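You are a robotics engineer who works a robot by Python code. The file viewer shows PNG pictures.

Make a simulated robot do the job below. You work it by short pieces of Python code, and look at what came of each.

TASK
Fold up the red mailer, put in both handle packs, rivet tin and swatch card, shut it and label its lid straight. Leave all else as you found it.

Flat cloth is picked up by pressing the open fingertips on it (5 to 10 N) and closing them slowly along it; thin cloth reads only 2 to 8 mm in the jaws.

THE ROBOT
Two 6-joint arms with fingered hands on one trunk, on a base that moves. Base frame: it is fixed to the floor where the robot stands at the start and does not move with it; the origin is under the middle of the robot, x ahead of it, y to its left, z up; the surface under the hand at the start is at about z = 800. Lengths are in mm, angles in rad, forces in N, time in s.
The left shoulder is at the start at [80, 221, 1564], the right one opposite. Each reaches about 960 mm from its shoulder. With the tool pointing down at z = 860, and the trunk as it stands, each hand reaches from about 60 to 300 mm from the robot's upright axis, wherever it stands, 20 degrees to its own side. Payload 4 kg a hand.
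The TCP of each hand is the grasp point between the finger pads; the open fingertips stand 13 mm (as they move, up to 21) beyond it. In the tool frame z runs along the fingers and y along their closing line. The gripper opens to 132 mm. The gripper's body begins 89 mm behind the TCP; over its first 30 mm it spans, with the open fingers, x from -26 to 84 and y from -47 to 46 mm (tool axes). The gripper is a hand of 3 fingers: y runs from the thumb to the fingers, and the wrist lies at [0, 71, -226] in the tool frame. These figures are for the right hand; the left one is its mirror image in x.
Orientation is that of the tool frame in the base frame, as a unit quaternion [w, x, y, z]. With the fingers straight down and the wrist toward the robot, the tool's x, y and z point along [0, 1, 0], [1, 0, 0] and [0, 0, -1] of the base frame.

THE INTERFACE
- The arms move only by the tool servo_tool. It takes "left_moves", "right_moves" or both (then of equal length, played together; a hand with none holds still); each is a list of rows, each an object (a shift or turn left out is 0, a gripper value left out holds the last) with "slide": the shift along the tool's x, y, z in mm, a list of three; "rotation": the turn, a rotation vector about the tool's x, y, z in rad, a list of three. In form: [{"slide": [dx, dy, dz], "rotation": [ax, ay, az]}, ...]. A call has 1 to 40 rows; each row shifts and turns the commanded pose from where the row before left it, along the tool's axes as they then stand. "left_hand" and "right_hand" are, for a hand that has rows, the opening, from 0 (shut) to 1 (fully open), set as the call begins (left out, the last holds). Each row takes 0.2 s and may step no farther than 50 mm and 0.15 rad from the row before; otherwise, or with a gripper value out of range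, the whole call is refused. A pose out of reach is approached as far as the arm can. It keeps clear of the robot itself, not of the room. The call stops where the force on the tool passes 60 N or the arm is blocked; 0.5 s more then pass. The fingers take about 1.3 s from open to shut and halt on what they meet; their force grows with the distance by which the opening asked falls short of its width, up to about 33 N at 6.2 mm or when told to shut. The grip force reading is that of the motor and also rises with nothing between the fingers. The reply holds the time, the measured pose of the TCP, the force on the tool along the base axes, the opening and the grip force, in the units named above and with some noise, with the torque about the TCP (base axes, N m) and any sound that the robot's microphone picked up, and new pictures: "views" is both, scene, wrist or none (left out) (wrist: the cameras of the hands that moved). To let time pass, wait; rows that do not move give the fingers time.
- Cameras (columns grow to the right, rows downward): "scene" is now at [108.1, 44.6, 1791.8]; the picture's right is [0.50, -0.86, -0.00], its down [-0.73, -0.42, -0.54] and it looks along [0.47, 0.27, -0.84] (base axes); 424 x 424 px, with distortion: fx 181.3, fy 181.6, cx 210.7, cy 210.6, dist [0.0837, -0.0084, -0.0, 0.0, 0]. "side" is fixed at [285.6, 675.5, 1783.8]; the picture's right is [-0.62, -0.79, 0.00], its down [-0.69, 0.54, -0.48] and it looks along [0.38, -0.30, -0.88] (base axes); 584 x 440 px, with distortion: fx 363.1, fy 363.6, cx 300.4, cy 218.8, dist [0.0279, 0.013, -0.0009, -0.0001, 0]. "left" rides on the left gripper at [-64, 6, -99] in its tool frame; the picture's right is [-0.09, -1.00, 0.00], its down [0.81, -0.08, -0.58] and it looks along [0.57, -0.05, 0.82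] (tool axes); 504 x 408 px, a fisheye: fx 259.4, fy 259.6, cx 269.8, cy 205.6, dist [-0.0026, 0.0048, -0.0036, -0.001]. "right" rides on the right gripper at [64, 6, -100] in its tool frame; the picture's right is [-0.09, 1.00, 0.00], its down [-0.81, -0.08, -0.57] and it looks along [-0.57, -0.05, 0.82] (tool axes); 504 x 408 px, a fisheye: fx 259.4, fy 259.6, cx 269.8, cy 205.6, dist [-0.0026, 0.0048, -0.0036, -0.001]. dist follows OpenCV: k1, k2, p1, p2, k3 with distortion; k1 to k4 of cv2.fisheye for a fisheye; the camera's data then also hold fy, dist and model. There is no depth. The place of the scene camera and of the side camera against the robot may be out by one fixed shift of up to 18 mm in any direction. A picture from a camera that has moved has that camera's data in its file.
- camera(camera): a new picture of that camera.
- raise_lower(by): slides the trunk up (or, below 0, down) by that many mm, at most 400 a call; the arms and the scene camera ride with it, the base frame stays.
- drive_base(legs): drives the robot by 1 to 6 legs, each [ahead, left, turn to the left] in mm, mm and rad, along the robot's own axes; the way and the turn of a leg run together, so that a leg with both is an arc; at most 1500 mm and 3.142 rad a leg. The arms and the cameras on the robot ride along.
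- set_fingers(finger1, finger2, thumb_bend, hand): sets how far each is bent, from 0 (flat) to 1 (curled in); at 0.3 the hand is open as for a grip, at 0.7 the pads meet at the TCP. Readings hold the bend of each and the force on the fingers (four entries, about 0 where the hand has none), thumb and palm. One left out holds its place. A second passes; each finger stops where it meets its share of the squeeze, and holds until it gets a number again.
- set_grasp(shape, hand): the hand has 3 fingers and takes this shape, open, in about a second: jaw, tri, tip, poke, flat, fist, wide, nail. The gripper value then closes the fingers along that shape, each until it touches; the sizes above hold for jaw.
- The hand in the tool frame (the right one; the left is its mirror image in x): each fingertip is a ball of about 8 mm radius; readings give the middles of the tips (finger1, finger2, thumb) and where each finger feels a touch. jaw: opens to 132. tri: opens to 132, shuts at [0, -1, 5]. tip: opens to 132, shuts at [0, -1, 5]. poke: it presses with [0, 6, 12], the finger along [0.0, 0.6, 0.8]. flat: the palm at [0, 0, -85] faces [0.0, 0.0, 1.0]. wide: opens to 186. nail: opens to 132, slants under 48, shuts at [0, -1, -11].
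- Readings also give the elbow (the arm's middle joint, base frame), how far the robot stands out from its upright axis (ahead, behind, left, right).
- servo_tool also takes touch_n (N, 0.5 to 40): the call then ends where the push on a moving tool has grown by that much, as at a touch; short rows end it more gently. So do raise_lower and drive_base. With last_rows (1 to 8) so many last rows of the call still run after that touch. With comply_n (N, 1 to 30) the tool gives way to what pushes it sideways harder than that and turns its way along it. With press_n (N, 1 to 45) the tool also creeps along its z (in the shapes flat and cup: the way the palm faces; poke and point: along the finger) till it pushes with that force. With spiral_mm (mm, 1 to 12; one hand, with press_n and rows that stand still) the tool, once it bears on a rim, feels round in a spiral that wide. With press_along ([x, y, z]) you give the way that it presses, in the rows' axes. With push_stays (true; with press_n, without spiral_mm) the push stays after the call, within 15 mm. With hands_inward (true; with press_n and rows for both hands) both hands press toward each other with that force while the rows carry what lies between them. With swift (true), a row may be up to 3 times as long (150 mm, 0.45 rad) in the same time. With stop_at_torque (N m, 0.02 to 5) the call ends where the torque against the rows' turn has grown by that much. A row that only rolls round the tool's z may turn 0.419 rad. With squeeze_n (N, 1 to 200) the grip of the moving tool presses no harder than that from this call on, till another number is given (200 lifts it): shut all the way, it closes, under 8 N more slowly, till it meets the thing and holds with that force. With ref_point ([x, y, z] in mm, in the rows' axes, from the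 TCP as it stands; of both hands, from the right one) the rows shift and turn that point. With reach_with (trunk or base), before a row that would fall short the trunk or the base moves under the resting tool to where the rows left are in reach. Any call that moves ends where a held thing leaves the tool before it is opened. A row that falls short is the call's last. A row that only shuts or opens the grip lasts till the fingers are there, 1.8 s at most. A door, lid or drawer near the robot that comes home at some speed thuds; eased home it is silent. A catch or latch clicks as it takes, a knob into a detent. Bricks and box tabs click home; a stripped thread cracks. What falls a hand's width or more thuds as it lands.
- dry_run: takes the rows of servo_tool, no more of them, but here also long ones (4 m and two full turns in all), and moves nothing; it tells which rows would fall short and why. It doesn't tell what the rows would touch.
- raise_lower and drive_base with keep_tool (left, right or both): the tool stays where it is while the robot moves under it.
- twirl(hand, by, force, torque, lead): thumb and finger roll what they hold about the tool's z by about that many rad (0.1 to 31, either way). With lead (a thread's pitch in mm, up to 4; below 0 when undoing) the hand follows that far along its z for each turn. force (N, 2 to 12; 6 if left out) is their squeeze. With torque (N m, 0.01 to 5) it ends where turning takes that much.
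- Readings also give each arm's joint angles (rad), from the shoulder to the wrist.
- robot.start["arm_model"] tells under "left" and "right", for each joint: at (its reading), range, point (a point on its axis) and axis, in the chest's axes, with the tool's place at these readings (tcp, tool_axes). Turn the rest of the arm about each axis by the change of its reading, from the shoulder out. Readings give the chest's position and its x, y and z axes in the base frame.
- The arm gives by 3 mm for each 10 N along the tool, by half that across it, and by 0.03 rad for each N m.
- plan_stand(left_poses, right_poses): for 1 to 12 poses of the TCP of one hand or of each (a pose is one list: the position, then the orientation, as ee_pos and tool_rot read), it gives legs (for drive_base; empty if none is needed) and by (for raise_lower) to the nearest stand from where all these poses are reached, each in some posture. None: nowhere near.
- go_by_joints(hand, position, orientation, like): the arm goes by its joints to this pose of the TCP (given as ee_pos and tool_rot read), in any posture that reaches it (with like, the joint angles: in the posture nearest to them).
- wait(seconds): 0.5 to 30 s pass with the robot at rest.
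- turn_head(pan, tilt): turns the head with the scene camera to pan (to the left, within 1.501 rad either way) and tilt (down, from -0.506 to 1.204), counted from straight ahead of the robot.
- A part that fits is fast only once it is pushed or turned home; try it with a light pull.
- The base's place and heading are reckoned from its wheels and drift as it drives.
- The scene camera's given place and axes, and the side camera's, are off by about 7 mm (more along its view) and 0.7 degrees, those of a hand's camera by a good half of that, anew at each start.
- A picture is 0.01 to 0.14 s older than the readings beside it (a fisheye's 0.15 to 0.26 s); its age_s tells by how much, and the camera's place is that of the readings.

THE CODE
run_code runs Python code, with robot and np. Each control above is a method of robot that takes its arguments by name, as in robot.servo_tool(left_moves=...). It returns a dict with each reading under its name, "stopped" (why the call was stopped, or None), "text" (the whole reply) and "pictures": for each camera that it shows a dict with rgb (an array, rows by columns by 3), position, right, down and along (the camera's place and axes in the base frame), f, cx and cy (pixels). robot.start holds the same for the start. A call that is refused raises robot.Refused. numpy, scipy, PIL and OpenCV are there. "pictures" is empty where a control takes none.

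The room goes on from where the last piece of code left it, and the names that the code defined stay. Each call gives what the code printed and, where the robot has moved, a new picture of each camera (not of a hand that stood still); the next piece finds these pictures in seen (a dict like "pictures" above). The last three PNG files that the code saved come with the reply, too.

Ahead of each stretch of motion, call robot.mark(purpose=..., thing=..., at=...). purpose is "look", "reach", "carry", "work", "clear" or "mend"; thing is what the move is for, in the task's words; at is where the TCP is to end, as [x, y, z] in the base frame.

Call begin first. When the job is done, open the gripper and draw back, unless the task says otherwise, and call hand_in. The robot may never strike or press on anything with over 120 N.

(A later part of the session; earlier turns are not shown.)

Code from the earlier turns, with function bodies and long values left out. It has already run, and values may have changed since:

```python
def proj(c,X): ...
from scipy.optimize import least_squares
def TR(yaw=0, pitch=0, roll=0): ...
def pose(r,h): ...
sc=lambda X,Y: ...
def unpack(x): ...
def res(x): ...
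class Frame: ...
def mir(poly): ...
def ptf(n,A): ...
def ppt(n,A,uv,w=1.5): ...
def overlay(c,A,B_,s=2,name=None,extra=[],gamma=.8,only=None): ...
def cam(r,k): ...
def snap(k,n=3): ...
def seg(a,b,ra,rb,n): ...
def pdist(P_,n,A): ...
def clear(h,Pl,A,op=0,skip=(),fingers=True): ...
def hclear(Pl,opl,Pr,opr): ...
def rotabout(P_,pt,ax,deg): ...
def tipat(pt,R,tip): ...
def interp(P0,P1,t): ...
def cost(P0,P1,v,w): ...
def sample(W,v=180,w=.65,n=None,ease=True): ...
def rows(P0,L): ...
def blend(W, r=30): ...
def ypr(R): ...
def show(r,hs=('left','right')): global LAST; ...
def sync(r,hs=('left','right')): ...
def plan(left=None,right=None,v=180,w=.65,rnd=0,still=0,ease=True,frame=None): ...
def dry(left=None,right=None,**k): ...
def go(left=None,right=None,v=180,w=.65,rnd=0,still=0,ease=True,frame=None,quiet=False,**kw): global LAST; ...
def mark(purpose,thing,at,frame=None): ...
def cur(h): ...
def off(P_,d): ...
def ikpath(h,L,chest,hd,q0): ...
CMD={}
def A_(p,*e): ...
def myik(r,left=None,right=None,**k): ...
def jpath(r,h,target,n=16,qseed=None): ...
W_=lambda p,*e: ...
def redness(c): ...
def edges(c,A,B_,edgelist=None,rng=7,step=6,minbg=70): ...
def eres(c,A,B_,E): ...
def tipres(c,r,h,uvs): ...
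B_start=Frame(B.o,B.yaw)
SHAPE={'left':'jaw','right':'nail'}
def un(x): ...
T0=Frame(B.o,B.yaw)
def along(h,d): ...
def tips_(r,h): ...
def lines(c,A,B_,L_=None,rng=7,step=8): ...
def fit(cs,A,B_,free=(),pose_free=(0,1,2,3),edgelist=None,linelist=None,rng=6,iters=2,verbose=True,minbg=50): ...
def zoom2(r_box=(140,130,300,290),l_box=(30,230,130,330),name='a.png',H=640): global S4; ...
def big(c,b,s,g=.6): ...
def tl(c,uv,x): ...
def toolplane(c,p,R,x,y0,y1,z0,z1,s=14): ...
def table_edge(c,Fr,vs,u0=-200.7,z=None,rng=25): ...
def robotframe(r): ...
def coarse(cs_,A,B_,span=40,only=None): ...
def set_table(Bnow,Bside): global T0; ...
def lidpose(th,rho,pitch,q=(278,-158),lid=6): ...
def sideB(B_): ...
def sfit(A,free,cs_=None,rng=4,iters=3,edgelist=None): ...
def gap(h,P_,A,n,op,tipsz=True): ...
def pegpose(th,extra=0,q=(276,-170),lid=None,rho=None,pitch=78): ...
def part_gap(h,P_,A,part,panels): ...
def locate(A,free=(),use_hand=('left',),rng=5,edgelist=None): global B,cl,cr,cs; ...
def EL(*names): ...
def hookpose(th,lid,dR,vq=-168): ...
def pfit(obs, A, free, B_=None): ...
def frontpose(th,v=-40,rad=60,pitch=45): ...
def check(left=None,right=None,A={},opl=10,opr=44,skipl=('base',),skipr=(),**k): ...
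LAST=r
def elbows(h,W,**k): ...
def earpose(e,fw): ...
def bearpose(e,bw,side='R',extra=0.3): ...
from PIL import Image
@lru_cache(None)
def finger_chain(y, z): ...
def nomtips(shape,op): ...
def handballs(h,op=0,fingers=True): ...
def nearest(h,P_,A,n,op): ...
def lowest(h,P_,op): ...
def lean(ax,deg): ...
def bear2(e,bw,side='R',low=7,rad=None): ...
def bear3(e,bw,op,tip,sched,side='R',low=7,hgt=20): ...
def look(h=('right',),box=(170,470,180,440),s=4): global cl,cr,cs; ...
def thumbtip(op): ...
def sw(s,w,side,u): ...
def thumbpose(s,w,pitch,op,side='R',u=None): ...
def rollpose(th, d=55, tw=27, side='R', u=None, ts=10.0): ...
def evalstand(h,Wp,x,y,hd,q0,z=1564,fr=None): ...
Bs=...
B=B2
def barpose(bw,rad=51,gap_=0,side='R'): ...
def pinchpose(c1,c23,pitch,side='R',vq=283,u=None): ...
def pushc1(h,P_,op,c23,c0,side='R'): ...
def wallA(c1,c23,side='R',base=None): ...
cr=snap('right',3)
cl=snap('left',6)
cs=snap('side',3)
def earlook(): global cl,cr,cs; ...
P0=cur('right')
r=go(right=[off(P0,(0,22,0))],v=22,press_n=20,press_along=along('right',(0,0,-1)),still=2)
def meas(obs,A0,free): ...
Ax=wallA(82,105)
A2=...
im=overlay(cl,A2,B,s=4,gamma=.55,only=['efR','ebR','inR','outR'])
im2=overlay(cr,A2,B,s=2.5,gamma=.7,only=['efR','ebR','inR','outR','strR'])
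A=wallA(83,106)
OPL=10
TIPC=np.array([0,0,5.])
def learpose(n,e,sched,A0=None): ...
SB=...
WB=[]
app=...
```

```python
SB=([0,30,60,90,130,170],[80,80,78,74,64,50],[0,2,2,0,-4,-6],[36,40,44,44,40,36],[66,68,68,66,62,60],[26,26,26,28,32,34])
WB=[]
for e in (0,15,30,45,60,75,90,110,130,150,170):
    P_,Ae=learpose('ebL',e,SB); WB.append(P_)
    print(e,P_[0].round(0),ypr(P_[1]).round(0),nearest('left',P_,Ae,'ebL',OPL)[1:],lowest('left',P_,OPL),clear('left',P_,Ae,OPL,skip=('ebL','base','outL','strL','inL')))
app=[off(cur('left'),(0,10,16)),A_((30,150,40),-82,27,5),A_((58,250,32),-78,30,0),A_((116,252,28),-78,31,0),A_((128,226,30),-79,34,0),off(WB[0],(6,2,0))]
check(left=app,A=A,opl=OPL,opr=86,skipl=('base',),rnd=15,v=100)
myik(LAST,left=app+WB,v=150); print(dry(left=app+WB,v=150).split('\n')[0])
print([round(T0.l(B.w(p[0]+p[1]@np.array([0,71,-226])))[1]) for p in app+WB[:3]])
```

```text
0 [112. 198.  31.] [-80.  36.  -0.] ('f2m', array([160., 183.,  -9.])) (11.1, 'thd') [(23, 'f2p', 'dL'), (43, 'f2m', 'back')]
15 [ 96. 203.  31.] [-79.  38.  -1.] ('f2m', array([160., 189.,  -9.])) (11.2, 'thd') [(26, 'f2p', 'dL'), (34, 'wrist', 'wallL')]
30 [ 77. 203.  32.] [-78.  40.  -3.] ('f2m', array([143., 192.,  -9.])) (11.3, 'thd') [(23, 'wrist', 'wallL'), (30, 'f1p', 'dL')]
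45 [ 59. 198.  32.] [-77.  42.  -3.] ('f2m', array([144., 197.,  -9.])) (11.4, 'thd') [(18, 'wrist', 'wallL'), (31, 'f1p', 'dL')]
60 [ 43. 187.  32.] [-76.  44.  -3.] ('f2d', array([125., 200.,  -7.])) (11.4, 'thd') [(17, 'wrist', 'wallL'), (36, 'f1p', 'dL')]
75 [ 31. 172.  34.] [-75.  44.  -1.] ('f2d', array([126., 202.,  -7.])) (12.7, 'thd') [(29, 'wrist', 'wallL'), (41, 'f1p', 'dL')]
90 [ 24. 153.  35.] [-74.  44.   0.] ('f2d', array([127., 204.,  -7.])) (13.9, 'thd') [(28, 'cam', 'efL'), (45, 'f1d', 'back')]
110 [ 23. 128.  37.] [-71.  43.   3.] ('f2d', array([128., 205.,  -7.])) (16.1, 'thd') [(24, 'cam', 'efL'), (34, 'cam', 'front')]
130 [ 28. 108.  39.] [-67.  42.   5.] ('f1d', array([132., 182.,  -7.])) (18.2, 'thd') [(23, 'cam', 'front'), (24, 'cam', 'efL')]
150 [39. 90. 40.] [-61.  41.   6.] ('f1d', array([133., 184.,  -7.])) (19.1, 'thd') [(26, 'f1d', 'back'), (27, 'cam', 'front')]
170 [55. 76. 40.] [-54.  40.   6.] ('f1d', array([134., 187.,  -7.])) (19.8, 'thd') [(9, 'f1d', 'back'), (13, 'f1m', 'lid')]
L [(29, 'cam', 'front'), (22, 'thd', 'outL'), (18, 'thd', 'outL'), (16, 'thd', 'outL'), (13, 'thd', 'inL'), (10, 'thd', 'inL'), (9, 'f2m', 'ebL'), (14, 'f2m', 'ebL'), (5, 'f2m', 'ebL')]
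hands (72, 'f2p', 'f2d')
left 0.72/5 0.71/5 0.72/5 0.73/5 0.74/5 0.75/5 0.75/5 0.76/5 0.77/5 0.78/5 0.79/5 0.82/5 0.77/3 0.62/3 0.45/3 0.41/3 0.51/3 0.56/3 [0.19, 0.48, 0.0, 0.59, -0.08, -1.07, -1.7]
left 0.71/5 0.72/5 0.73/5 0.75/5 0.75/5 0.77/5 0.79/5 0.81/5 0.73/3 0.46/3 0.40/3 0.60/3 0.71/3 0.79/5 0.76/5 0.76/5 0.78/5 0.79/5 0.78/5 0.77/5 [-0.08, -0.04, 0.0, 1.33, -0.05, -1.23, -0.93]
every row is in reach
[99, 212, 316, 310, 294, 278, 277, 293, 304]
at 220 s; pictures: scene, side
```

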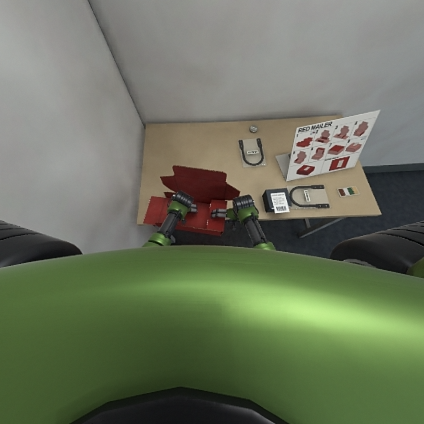

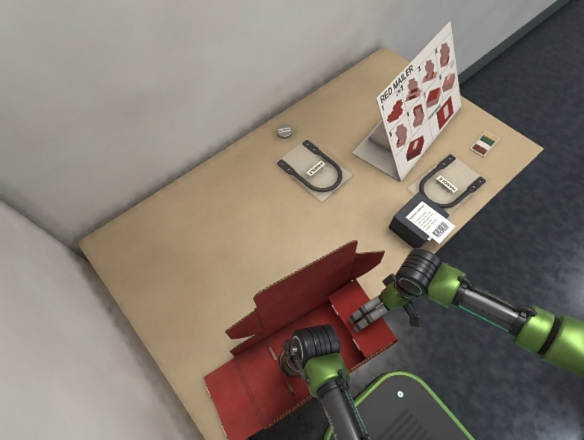

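```python
SB=([0,30,60,90,130,170],[80,80,78,74,64,50],[0,2,2,0,-4,-6],[32,34,38,42,40,36],[68,70,68,66,62,60],[26,26,26,28,32,34])
WB=[learpose('ebL',e,SB)[0] for e in (0,15,30,45,60,75,90,110,130,150,170)]
app=[off(cur('left'),(0,10,16)),A_((30,150,38),-82,24,5),A_((58,250,30),-78,25,0),A_((116,251,27),-78,26,0),A_((128,226,29),-79,29,0),off(WB[0],(6,2,0))]
check(left=app,A=A,opl=OPL,opr=86,skipl=('base',),rnd=15,v=100)
print([round(T0.l(B.w(p[0]+p[1]@np.array([0,71,-226])))[1]) for p in app+WB[:6]]); print(dry(left=app+WB,v=150).split('\n')[0])
sync(LAST,['right']); P0=cur('right')
mark('work','red mailer: hold the box down',P0[0])
r=go(right=[off(P0,(0,-4,0))],v=20,press_n=18,press_along=along('right',(0,0,-1)),push_stays=True,still=2)
sync(r,['left'])
app[0]=off(cur('left'),(0,6,18))
mark('reach','red mailer: left back ear',app[-1][0])
r=go(left=app,v=130,rnd=15,still=1)
look()
```

```text
L [(29, 'cam', 'front'), (21, 'thd', 'outL'), (17, 'thd', 'outL'), (15, 'thd', 'outL'), (12, 'thd', 'inL'), (9, 'thd', 'inL'), (5, 'f2m', 'ebL'), (14, 'f2m', 'ebL'), (5, 'f2m', 'ebL')]
hands (72, 'f2p', 'f2d')
left 0.72/5 0.70/5 0.71/5 0.72/5 0.73/5 0.74/5 0.74/5 0.75/5 0.76/5 0.77/5 0.78/5 0.81/5 0.82/3 0.69/3 0.55/3 0.51/3 0.59/3 0.63/3 [0.17, 0.45, 0.0, 0.67, -0.15, -1.11, -1.64]
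[99, 200, 295, 289, 274, 264, 264, 275, 282, 288, 288, 284]
every row is in reach
t 223.4 stopped: None {}
left uvw [24.1 45.2 21.3] ypr [-79.1  22.4  11. ] cmd-meas [-1.6 -1.3 -0.2] F [-3.2 -0.2 26.9] op 8.7 gf 0.0 ff [0.1, 0.0, 0.0, 0.0, 26.5, 0.1]
right uvw [  -6.2 -118.4   50.5] ypr [90.1 38.8 -0.4] cmd-meas [-0.5 -1.6  0.7] F [-0.2 -5.4 17.4] op 88.0 gf 5.1 ff [7.7, 8.6, 0.1, 0.0, 0.0, 0.0]
t 227.1 stopped: None {}
left uvw [119.4 211.9  22.1] ypr [-80.5  32.6   0.6] cmd-meas [ -2.2 -10.3   9. ] F [ 7.1 20.8 -1.8] op 7.8 gf 0.0 ff [18.6, 0.0, 0.1, 0.0, 6.3, 0.0]
right uvw [  -6.2 -119.    50.1] ypr [90.1 38.4  0.3] cmd-meas [-0.4 -1.   1.1] F [ -5. -14.  19.] op 88.2 gf 5.2 ff [7.5, 8.9, 0.0, 0.0, 4.9, 0.1]
at 227 s; pictures: scene, left, side, s.png, h.png
```

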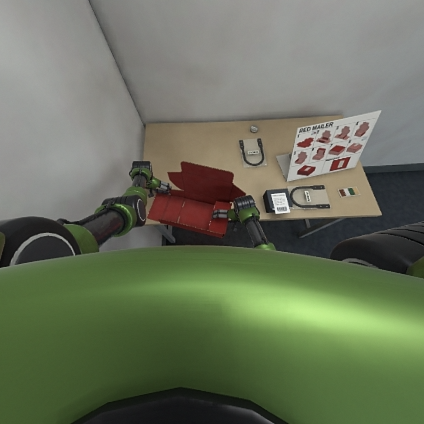

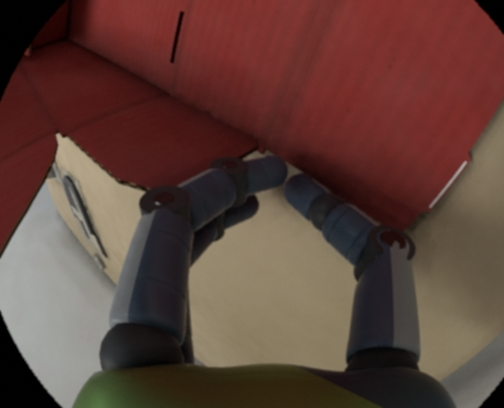

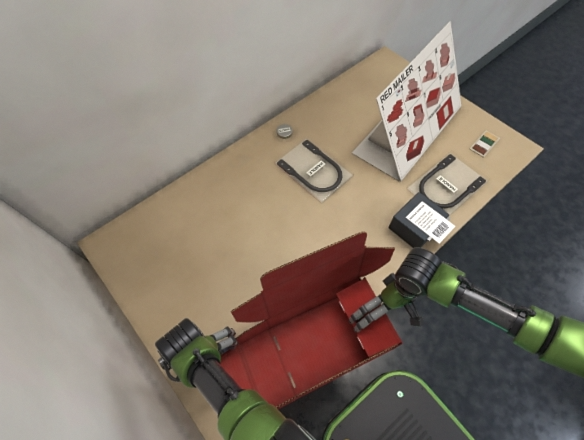

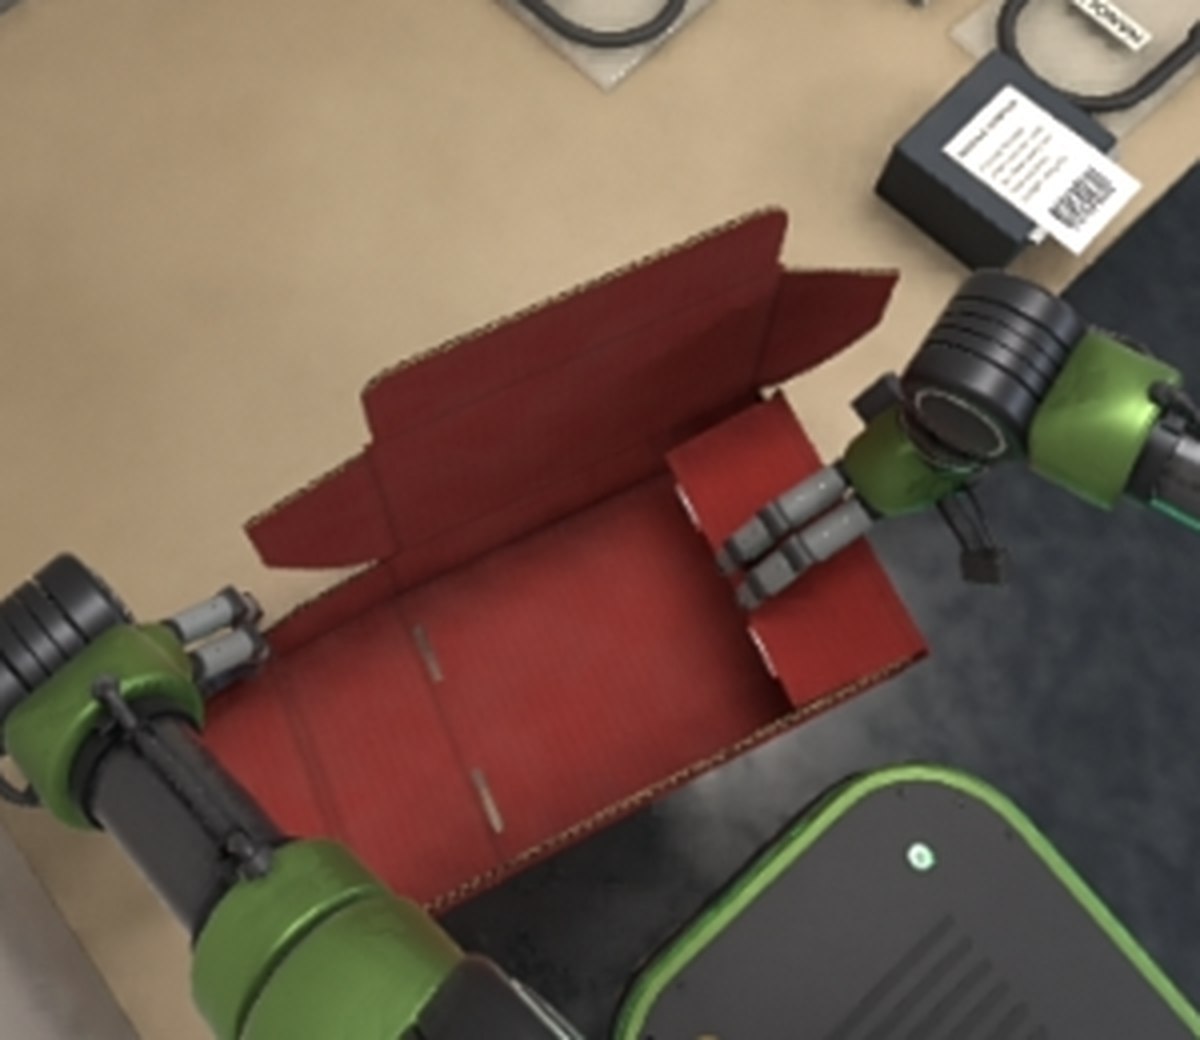

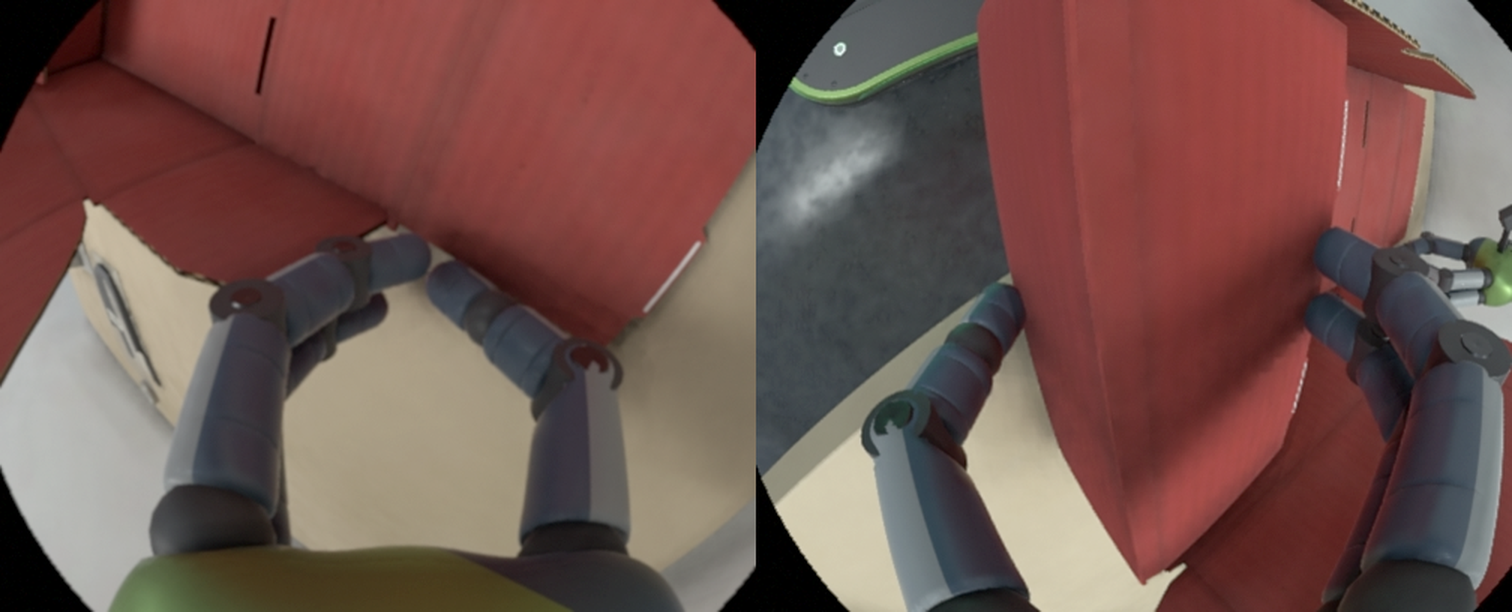

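```python
cs=snap('side',4); cl=snap('left',3); cr=snap('right',3)
def posefit(obs,A,B_,free=(),side=False):
    def f(x):
        F_=Frame([x[0],x[1],B_.o[2]],x[2]); A2=dict(A); A2.update(zip(free,x[3:]))
        return np.concatenate([proj(c,F_.w(ppt(n,A2,q)))-np.array(uv) for c,n,q,uv in obs])
    s=least_squares(f,[B_.o[0],B_.o[1],B_.yaw]+[A.get(n,0) for n in free]); A2=dict(A); A2.update(zip(free,s.x[3:].round(1).tolist()))
    print('res',s.fun.round(1),{k:A2[k] for k in free}); return A2,Frame([s.x[0],s.x[1],B_.o[2]],s.x[2])
def sp(x,y,s=4,x0=170,y0=180): return (x0+(x+.5)/s-.5,y0+(y+.5)/s-.5)
obs=[(cs,'base',(66,127),sp(417,626)),(cs,'base',(28,127),sp(439,680)),(cs,'base',(-28,127),sp(476,771)),(cs,'base',(-66,127),sp(500,830)),(cs,'dL',(311.5,192.5),sp(244,527)),(cs,'dR',(311.5,-192.5),sp(898,270)),(cs,'tuck',(414,112),sp(366,390)),(cs,'tuck',(414,-112),sp(781,210)),(cs,'outR',(-89,-210),sp(929,655)),(cs,'outR',(89,-210),sp(778,391))]
A1,Bs1=posefit(obs,A,Bs,free=('back','lid','outR'))
A1,Bs1=fit([cs],A1,Bs1,free=('front','back'),pose_free=(0,1,3),rng=4,linelist=[],iters=3,edgelist=EL('front','tuck','dL','dR','ebL','outR'))
def fromside(Bs_): return Frame(np.r_[T0.w(B_start.l(Bs_.o))[:2],B.o[2]],T0.yaw+Bs_.yaw-B_start.yaw)
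Bt=fromside(Bs1); print(B.l(Bt.o),Bt.yaw-B.yaw,T0.l(Bt.o),Bt.yaw-T0.yaw)
im=overlay(cs,A1,Bs1,s=4); Image.fromarray(im[180*4:,170*4:470*4]).save('s.png'); overlay(cl,A1,Bt,s=2,name='l.png'); overlay(cr,A1,Bt,s=2,name='r.png')
p,R=Bt.inv(pose(LAST,'left')); print(p,ypr(R),LAST['left_touch'],[p+R@np.array(t) for t in LAST['left_touch'] if t])
```

```text
res [-0.3  0.2 -0.   0.8 -0.4 -0.1  0.   0.7 -0.2 -0.3 -0.3  0.6  0.4 -0.5  1.  -0.3 -0.3 -0.7 -0.3 -0.5] {'back': 83.4, 'lid': 4.1, 'outR': 83.2}
fit [(145, 0.17)] d [-5.  -0.6  0. ] dyaw 0.15 {'front': 97.0, 'back': 82.4}
[ -1.6 -14.8   0. ] -5.191898024150953 [-179.1   16.6    0. ] -16.776459714726933
[100.  236.7  22.1] [-75.4  32.6   0.6] [[-12.4, 28.9, -8.1], None, [-4.7, -20.6, 9.1]] [array([ 92.9, 214.2,  44.5]), array([ 92.4, 247.6,   3.3])]
at 227 s; pictures: s.png, l.png, r.png
```

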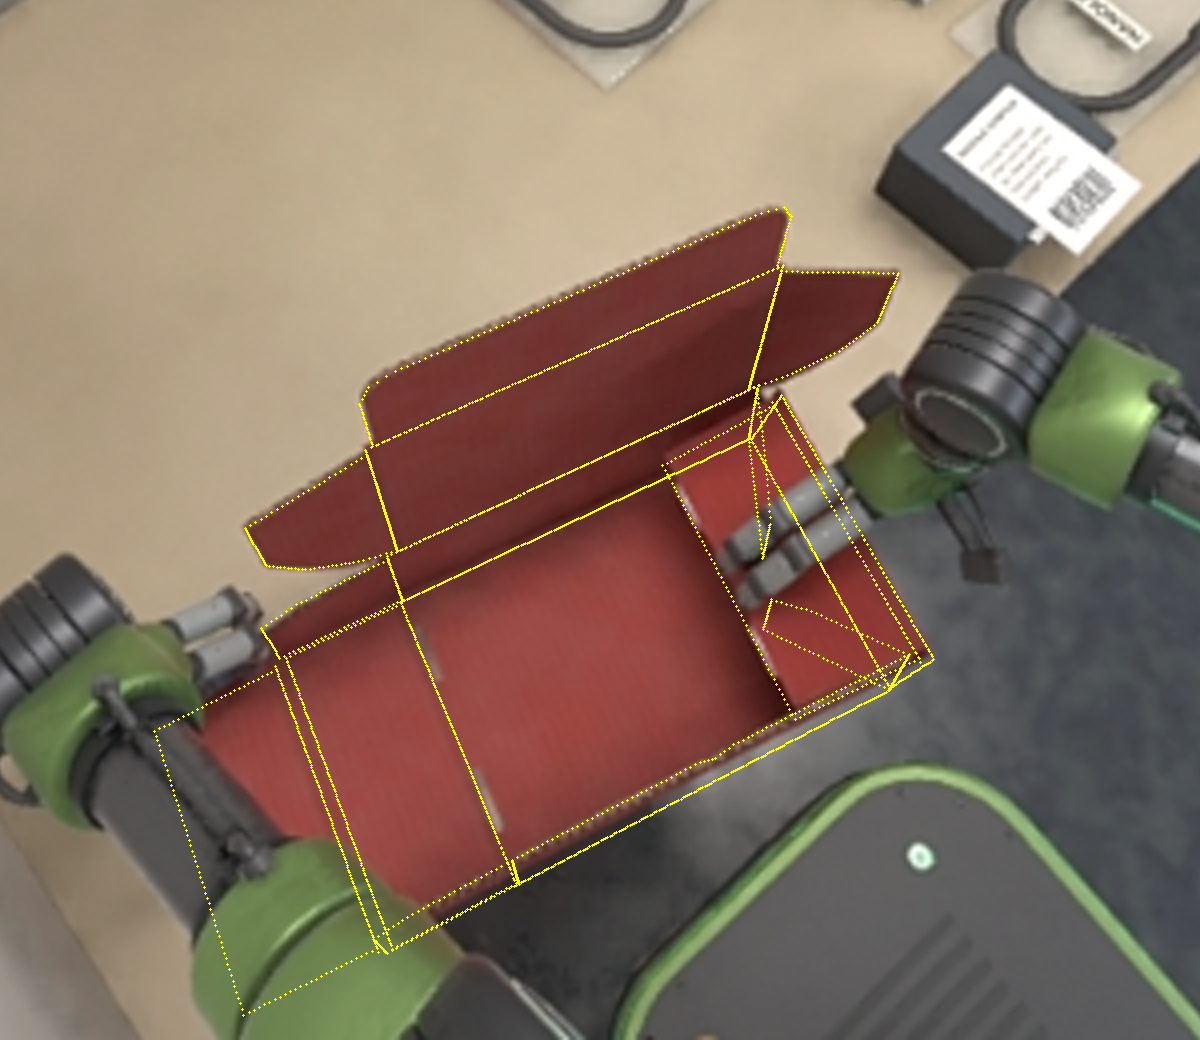

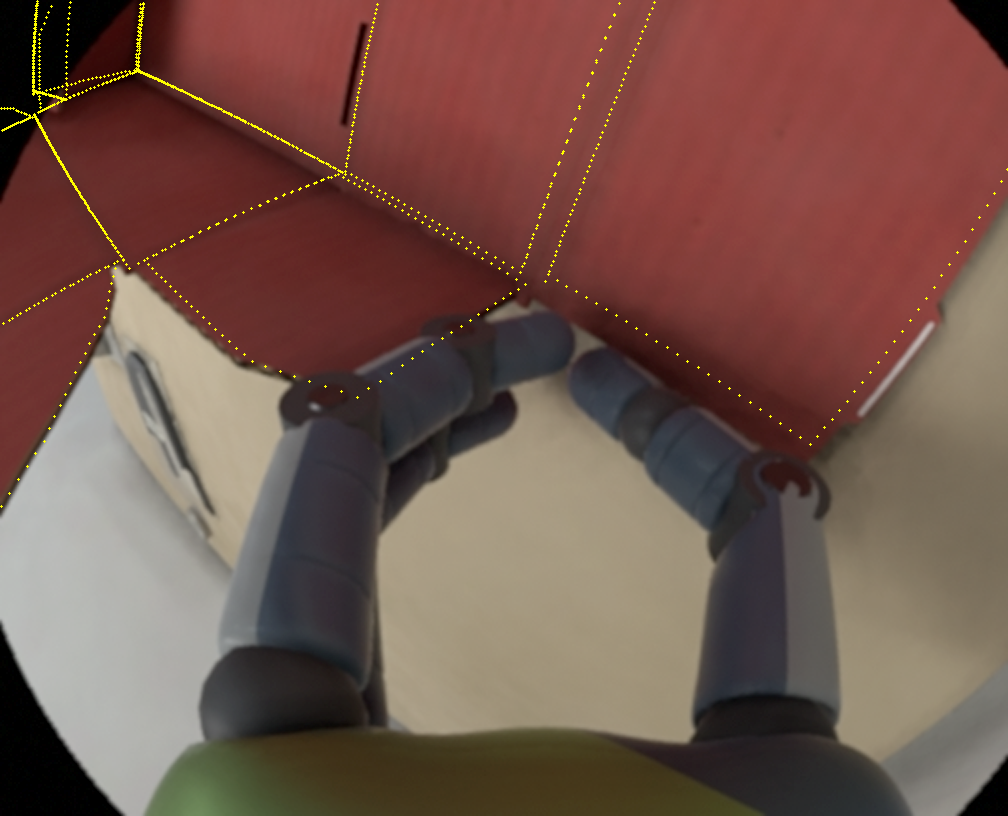

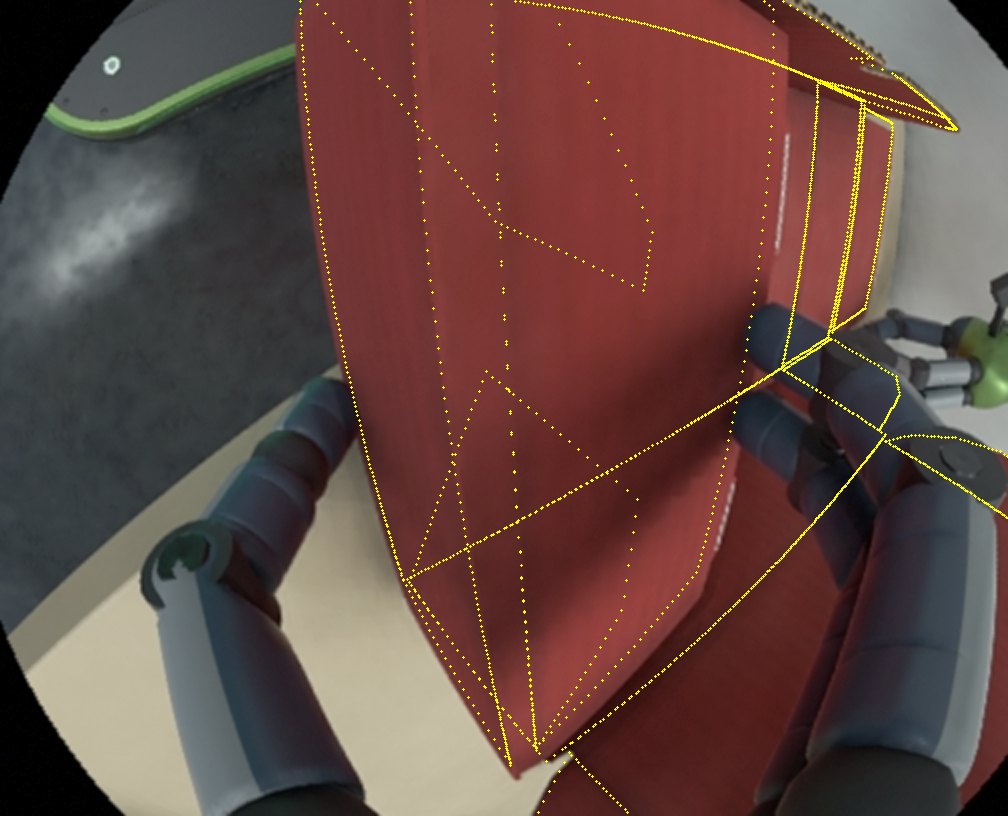

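```python
A1,Bs=posefit(obs,A,Bs,free=('back','lid','outR'))
Bt=fromside(Bs)
A2,B2=posefit([(cl,'base',(66,127),(172.5,62)),(cl,'base',(28,127),(181.5,11.5)),(cl,'base',(90,129),(168,94)),(cl,'base',(90,-129),(68,38)),(cl,'outL',(89,210),(262,149))],A1,Bt)
print(Bt.l(B2.o),B2.yaw-Bt.yaw)
B=Bt; A=dict(A,back=84,lid=3,front=92)
CMD['left']=(CMD['left'][0]-np.array([0,0,9.]),CMD['left'][1])
print(cur('left')[0],ypr(cur('left')[1]))
SB=([0,30,60,90,130,170],[80,80,78,74,64,50],[2,2,2,0,-4,-6],[32,34,38,42,40,36],[68,70,68,66,62,60],[30,30,30,30,32,34])
WB=[learpose('ebL',e,SB)[0] for e in (0,15,30,45,60,75,90,110,130,150,170)]
app=[A_((97,256,36),-76,30,0),A_((134,250,36),-78,29,0),A_((138,222,36),-79,30,0),off(WB[0],(8,2,0))]
check(left=app,A=A,opl=OPL,opr=86,skipl=('base',),rnd=10,v=60); print([round(T0.l(B.w(p[0]+p[1]@np.array([0,71,-226])))[1]) for p in app+WB[:6]]); print(dry(left=app+WB,v=150).split('\n')[0])
```

```text
res [-0.3  0.2 -0.   0.8 -0.4 -0.1  0.   0.7 -0.2 -0.3 -0.3  0.6  0.4 -0.5  1.  -0.3 -0.3 -0.7 -0.3 -0.5] {'back': 83.4, 'lid': 4.1, 'outR': 83.2}
res [ 1.2  1.2  2.8 -1.4  2.7  1.2  0.9  1.  -4.1 -1.5] {}
[1.4 0.9 0. ] -0.0925734245491725
[ 93.1 225.9  22.2] [-74.7  32.   -0. ]
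L [(1, 'f2m', 'ebL'), (11, 'f2m', 'ebL'), (20, 'f2m', 'ebL'), (20, 'f2m', 'ebL'), (10, 'f2m', 'ebL')]
hands (252, 'f2m', 'f2d')
left 0.61/3 0.61/3 0.60/3 0.51/3 0.36/3 -9.00/3 -9.00/3 -9.00/3 -9.00/3 0.11/3 0.05/3 [0.09, 0.76, 0.0, 0.09, -0.19, -0.87, -1.6]
[284, 263, 239, 229, 230, 244, 254, 262, 264, 261]
left hand would fall short: row 3 (row 3: the arm is stretched; short by 8.0 mm and 0.0 rad; another posture of the arm reaches the last pose; with reach_with the robot looks for a place from which the rows are in reach)
at 227 s; pictures: scene, side
```

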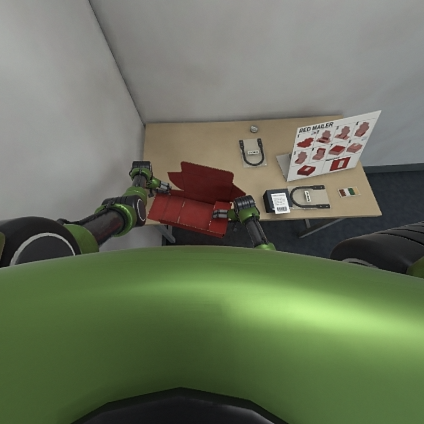

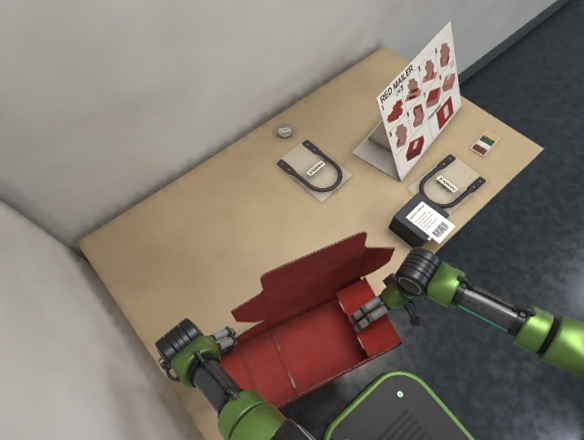

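```python
B=Frame(B.w([1,.6,0]),B.yaw)
SB=([0,30,60,90,130,170],[58,62,70,72,64,50],[0,2,2,0,-4,-6],[36,38,40,42,40,36],[68,70,68,66,62,60],[32,30,30,30,32,34])
WB=[]
for e in (0,15,30,45,60,75,90,110,130,150,170):
    P_,Ae=learpose('ebL',e,SB); WB.append(P_)
    print(e,P_[0].round(0),nearest('left',P_,Ae,'ebL',OPL)[1:],lowest('left',P_,OPL),clear('left',P_,Ae,OPL,skip=('ebL','base','outL','strL','inL')))
app=[A_((92,256,38),-68,32,0),A_((126,250,38),-58,34,0),A_((127,222,38),-58,36,0),off(WB[0],(7,2,0))]
check(left=app,A=A,opl=OPL,opr=86,skipl=('base',),rnd=10,v=50); print([round(T0.l(B.w(p[0]+p[1]@np.array([0,71,-226])))[1]) for p in app+WB[:6]]); print(dry(left=app+WB,v=150).split('\n')[0])
```

```text
0 [113. 199.  35.] ('thd', array([116., 217.,  -7.])) (15.3, 'thd') [(17, 'f2p', 'dL'), (43, 'f2m', 'back')]
15 [ 96. 204.  36.] ('f2m', array([164., 187.,  -9.])) (15.9, 'thd') [(21, 'f2p', 'dL'), (46, 'f2m', 'back')]
30 [ 79. 205.  37.] ('f2m', array([164., 193.,  -9.])) (16.7, 'thd') [(29, 'f1p', 'dL'), (51, 'f2m', 'back')]
45 [ 62. 199.  38.] ('f2m', array([155., 196.,  -9.])) (18.2, 'thd') [(30, 'f1p', 'dL'), (54, 'wrist', 'wallL')]
60 [ 47. 189.  40.] ('f2m', array([147., 199.,  -9.])) (19.6, 'thd') [(35, 'f1p', 'dL'), (51, 'f1m', 'back')]
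75 [ 34. 174.  41.] ('f2m', array([147., 203.,  -9.])) (20.7, 'thd') [(42, 'f1p', 'dL'), (48, 'cam', 'efL')]
90 [ 26. 154.  42.] ('f2m', array([147., 207.,  -9.])) (21.2, 'thd') [(38, 'cam', 'efL'), (46, 'f1d', 'back')]
110 [ 26. 128.  43.] ('f2d', array([128., 206.,  -7.])) (22.3, 'thd') [(32, 'cam', 'efL'), (40, 'cam', 'front')]
130 [ 32. 107.  43.] ('f1d', array([133., 183.,  -7.])) (22.7, 'thd') [(29, 'cam', 'front'), (30, 'cam', 'efL')]
150 [42. 90. 43.] ('f1d', array([134., 185.,  -7.])) (22.8, 'thd') [(26, 'f1d', 'back'), (32, 'f1m', 'lid')]
170 [59. 76. 43.] ('f1d', array([135., 187.,  -7.])) (22.2, 'thd') [(9, 'f1d', 'back'), (15, 'f1m', 'lid')]
L [(0, 'f2m', 'ebL'), (11, 'f2m', 'ebL'), (13, 'f2m', 'ebL'), (18, 'f2m', 'ebL'), (15, 'f2m', 'ebL'), (9, 'f2m', 'ebL')]
hands (253, 'f2m', 'f2d')
left 0.62/3 0.64/3 0.67/3 0.68/3 0.64/3 0.59/3 0.55/3 0.55/3 0.58/3 0.61/3 0.65/3 0.69/3 0.70/3 [0.12, 0.41, 0.0, 0.74, -0.07, -1.16, -1.35]
[293, 284, 264, 247, 247, 260, 268, 273, 272, 266]
every row is in reach
at 227 s; pictures: scene, side
```

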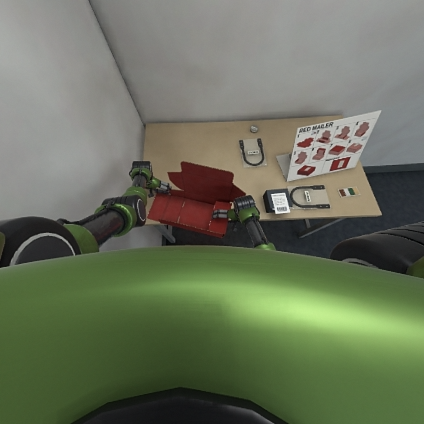

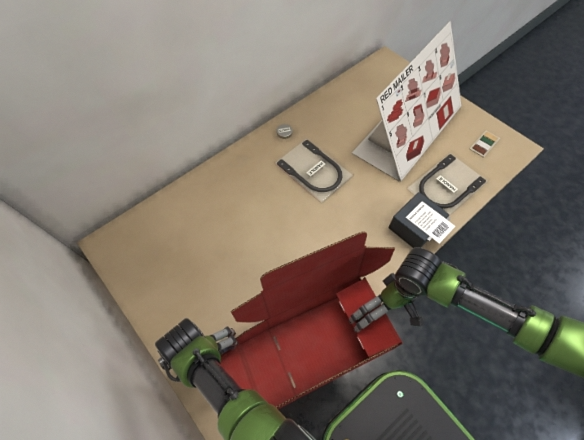

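```python
mark('mend','red mailer: left back ear',app[-1][0])
r=go(left=app[:2],v=70,rnd=10,still=1)
look()
```

```text
t 229.0 stopped: None {}
left uvw [124.3 250.7  35.3] ypr [-57.9  34.   -0. ] cmd-meas [ 1.7 -0.7  2.7] F [ 0.4 -0.4 -0.2] op 10.3 gf 0.1 ff [0.0, 0.1, 0.1, 0.0, 0.0, 0.0]
right uvw [   0.8 -103.9   47.5] ypr [94.8 38.4  0.2] cmd-meas [-2.  -2.6  3.7] F [ 1.4 -5.4 17.2] op 89.8 gf 5.2 ff [8.2, 7.7, 0.0, 0.1, 3.6, 0.0]
at 229 s; pictures: scene, left, side, s.png, h.png
```

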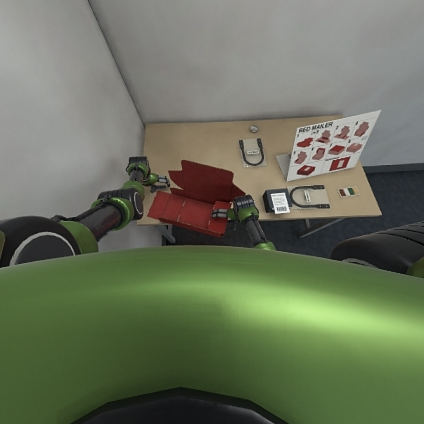

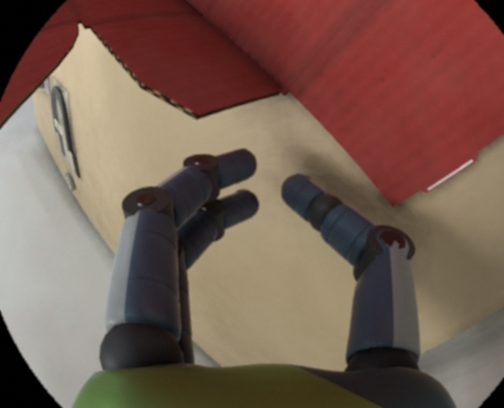

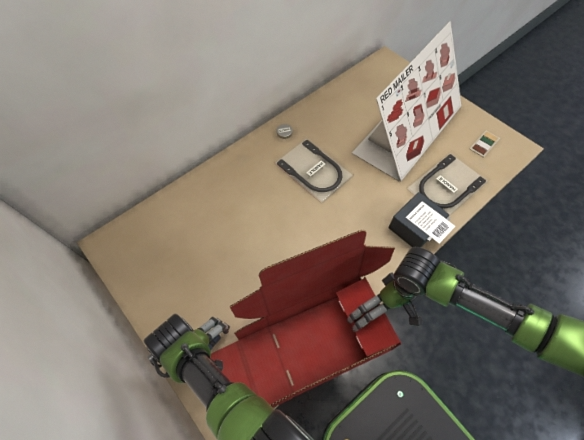

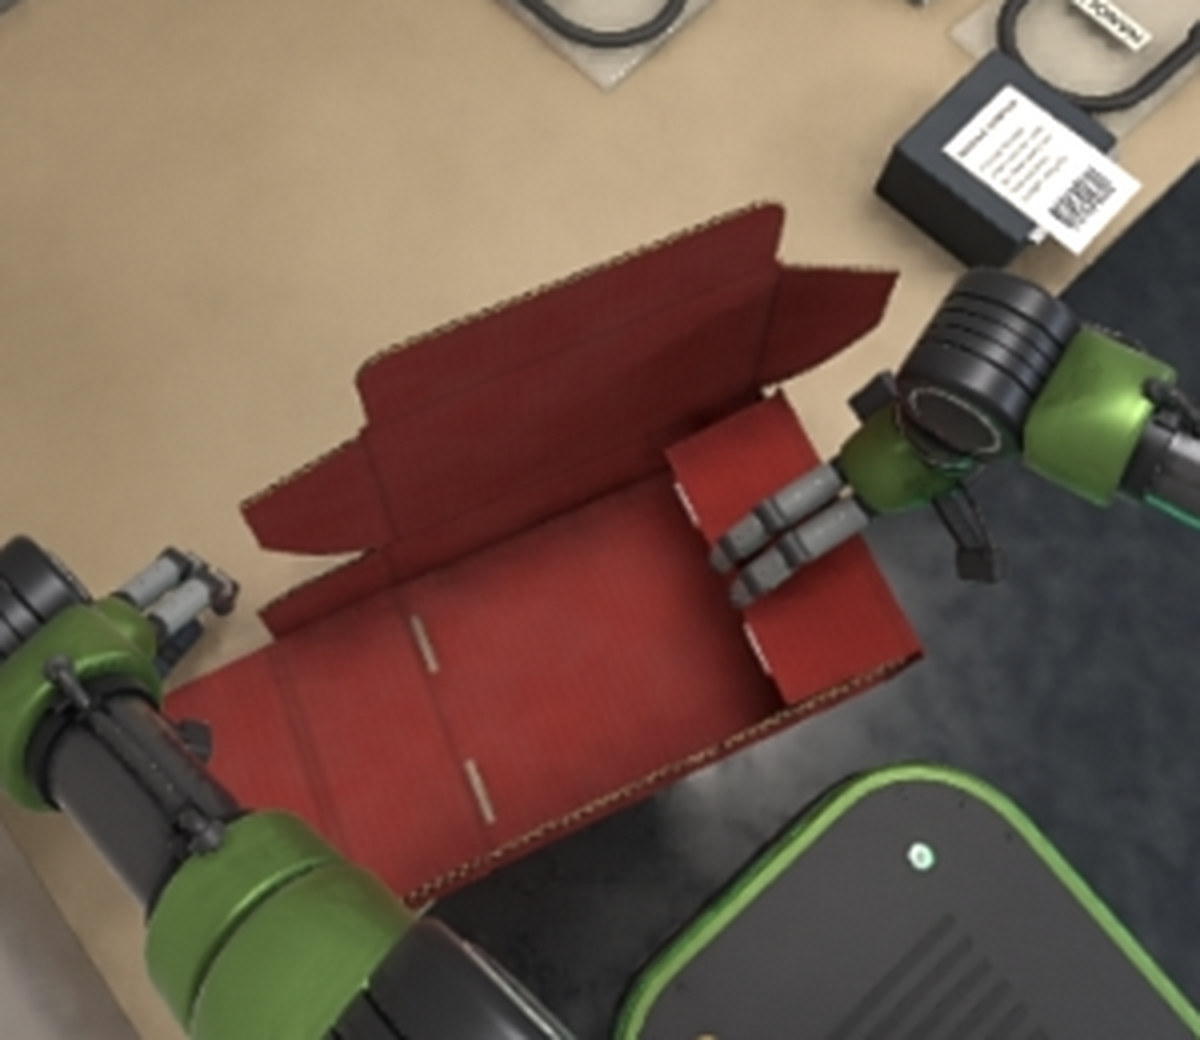

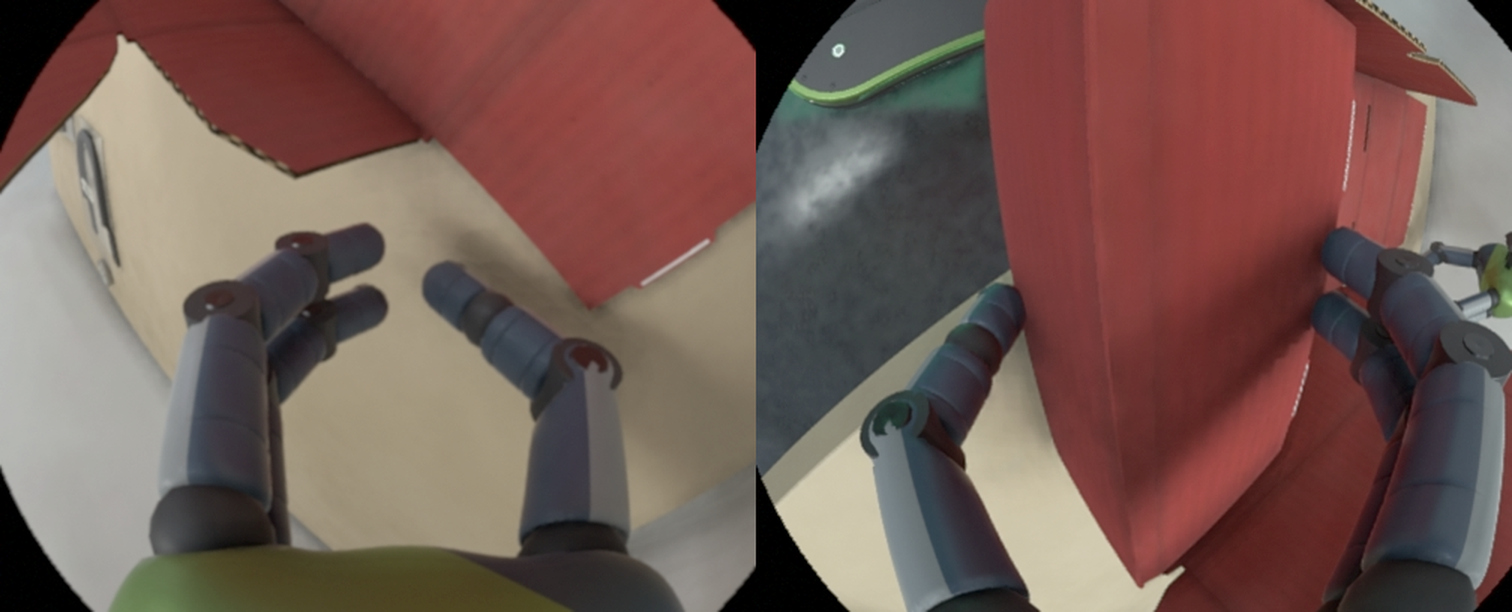

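```python
sync(LAST,['left'])
cs=snap('side',4); cl=snap('left',3); cr=snap('right',3)
obs=[(cs,'base',(66,127),sp(414,617)),(cs,'base',(28,127),sp(435,671)),(cs,'base',(-28,127),sp(469,762)),(cs,'base',(-66,127),sp(492,821)),(cs,'dL',(311.5,192.5),sp(240,506)),(cs,'dR',(311.5,-192.5),sp(898,272)),(cs,'tuck',(414,112),sp(359,372)),(cs,'tuck',(414,-112),sp(777,205)),(cs,'outR',(-89,-210),sp(924,655)),(cs,'outR',(89,-210),sp(778,390))]
A1,Bs=posefit(obs,A,Bs,free=('back','lid','outR')); Bt=fromside(Bs)
A2,B2=posefit([(cl,'inL',(83,299),(394,206)),(cl,'ebL',(151,213.5),(197,117)),(cl,'outL',(89,210),(283,93)),(cl,'back',(171,129),(81,22))],A1,Bt)
print(B.l(Bt.o),Bt.yaw-B.yaw,Bt.l(B2.o),B2.yaw-Bt.yaw,T0.l(Bt.o),Bt.yaw-T0.yaw)
overlay(cl,A1,Bt,s=2,name='l.png'); overlay(cr,A1,Bt,s=2,name='r.png')
B=Bt; A=dict(A,back=A1['back'],lid=A1['lid'],outR=A1['outR']); print(tips_(LAST,'right'),cur('left')[0])
```

```text
res [-0.6  0.1 -0.4  0.7 -0.6 -0.1 -0.4  0.8 -0.4  0.4 -0.3 -0.3  0.9 -0.4  1.4 -0.7 -0.3 -0.2  0.  -0.4] {'back': 83.2, 'lid': 3.7, 'outR': 82.8}
res [-0.6  2.3 -0.7  2.8  0.8 -8.2  2.3  2.1] {}
[2.6 1.1 0. ] -1.3847031156746858 [-10.2   4.1   0. ] -2.3202033249871583 [-170.1   16.3    0. ] -18.30933310598948
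[[ -15.8  -61.    77. ]
 [   8.   -59.2   76.3]
 [   5.2 -144.4   10.1]] [115.5 252.5  35.3]
at 229 s; pictures: l.png, r.png
```

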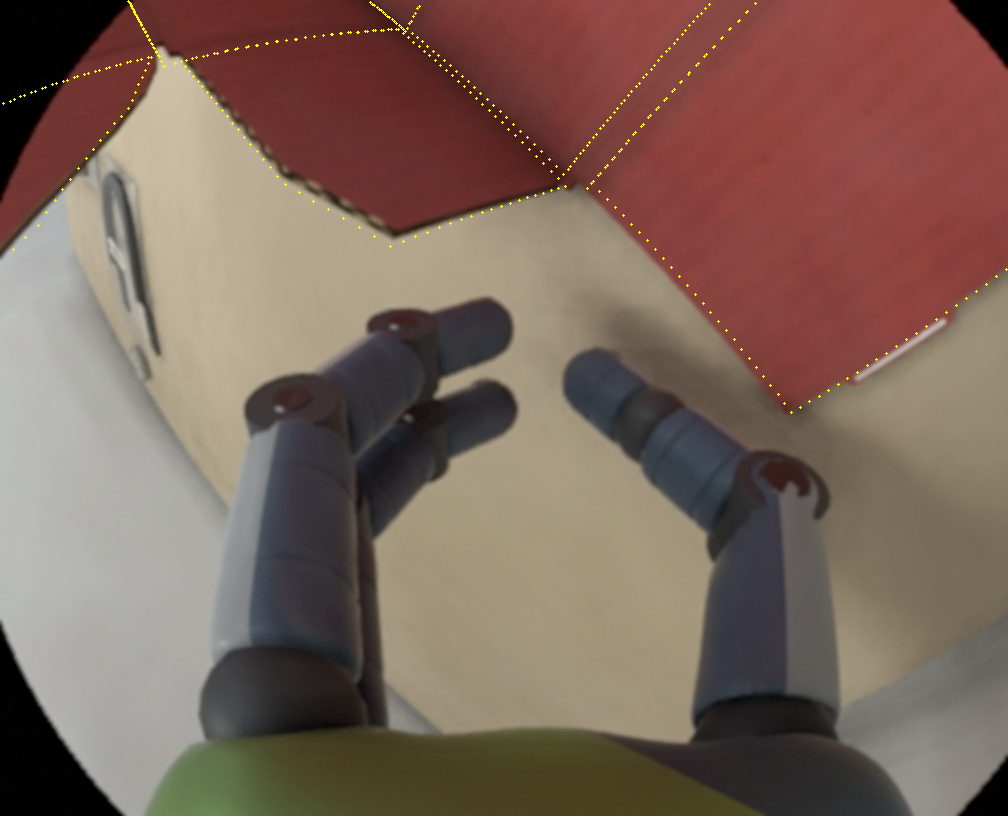

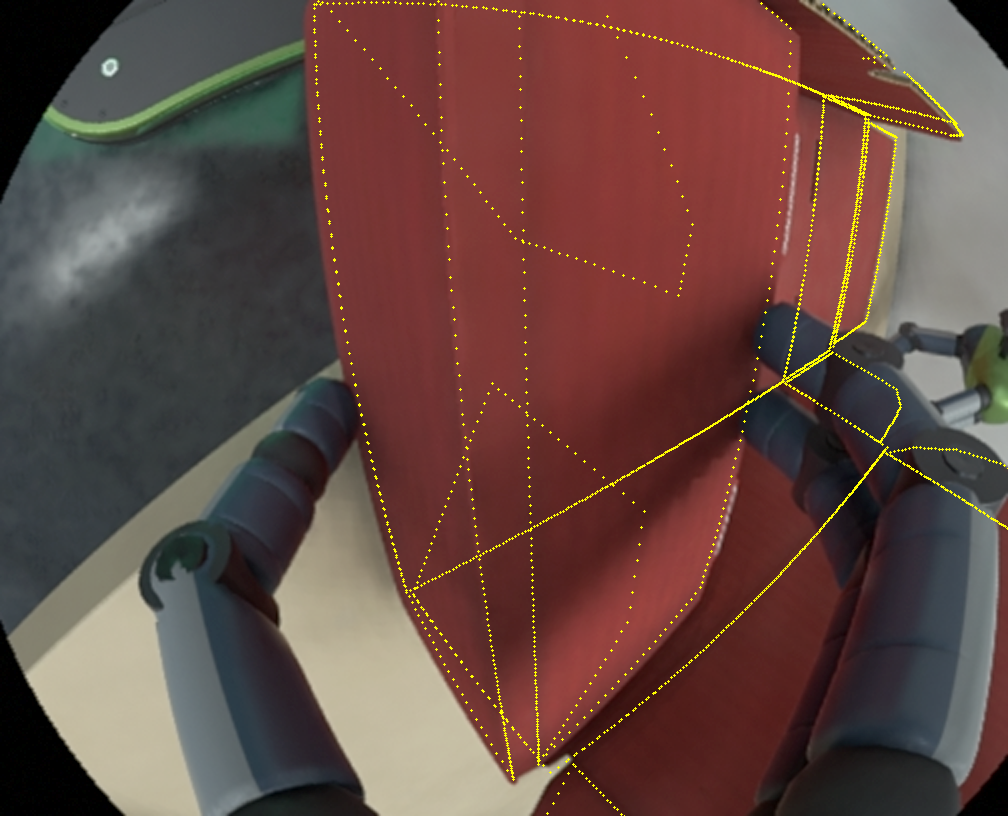

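```python
WB=[learpose('ebL',e,SB)[0] for e in (0,15,30,45,60,75,90,110,130,150,170)]
app=[A_((127,226,37),-58,36,0),off(WB[0],(7,2,0))]
check(left=app,A=A,opl=OPL,opr=86,skipl=('base',),rnd=10,v=50); print(dry(left=app+WB,v=150).split('\n')[0])
mark('work','red mailer: fold in the left back ear',WB[-1][0])
r=go(left=app+WB[:3],v=60,rnd=6,still=2)
print(r['left_touch']); look()
```

```text
L [(12, 'f2m', 'ebL'), (14, 'f2m', 'ebL'), (8, 'f2m', 'ebL')]
hands (254, 'f2m', 'f2d')
left 0.49/3 0.49/3 0.49/3 0.51/3 0.56/3 0.61/3 0.63/3 [0.12, 0.45, 0.0, 0.66, -0.07, -1.13, -1.37]
every row is in reach
t 231.3 stopped: None {}
left uvw [ 79.6 204.   35.8] ypr [-60.4  37.2  -2.5] cmd-meas [-0.2  1.   1. ] F [ 1.6 -0.9  0.4] op 10.2 gf 0.2 ff [1.3, 0.0, 0.1, 0.1, 0.0, 0.1]
right uvw [   0.5 -104.7   47.4] ypr [96.3 38.3  0.2] cmd-meas [-1.8 -2.9  3.8] F [ 0.5 -4.7 16.5] op 89.7 gf 5.5 ff [8.3, 7.8, 0.1, 0.1, 3.4, 0.0]
[[-18.2, 13.0, 5.4], None, None]
at 231 s; pictures: scene, left, side, s.png, h.png
```

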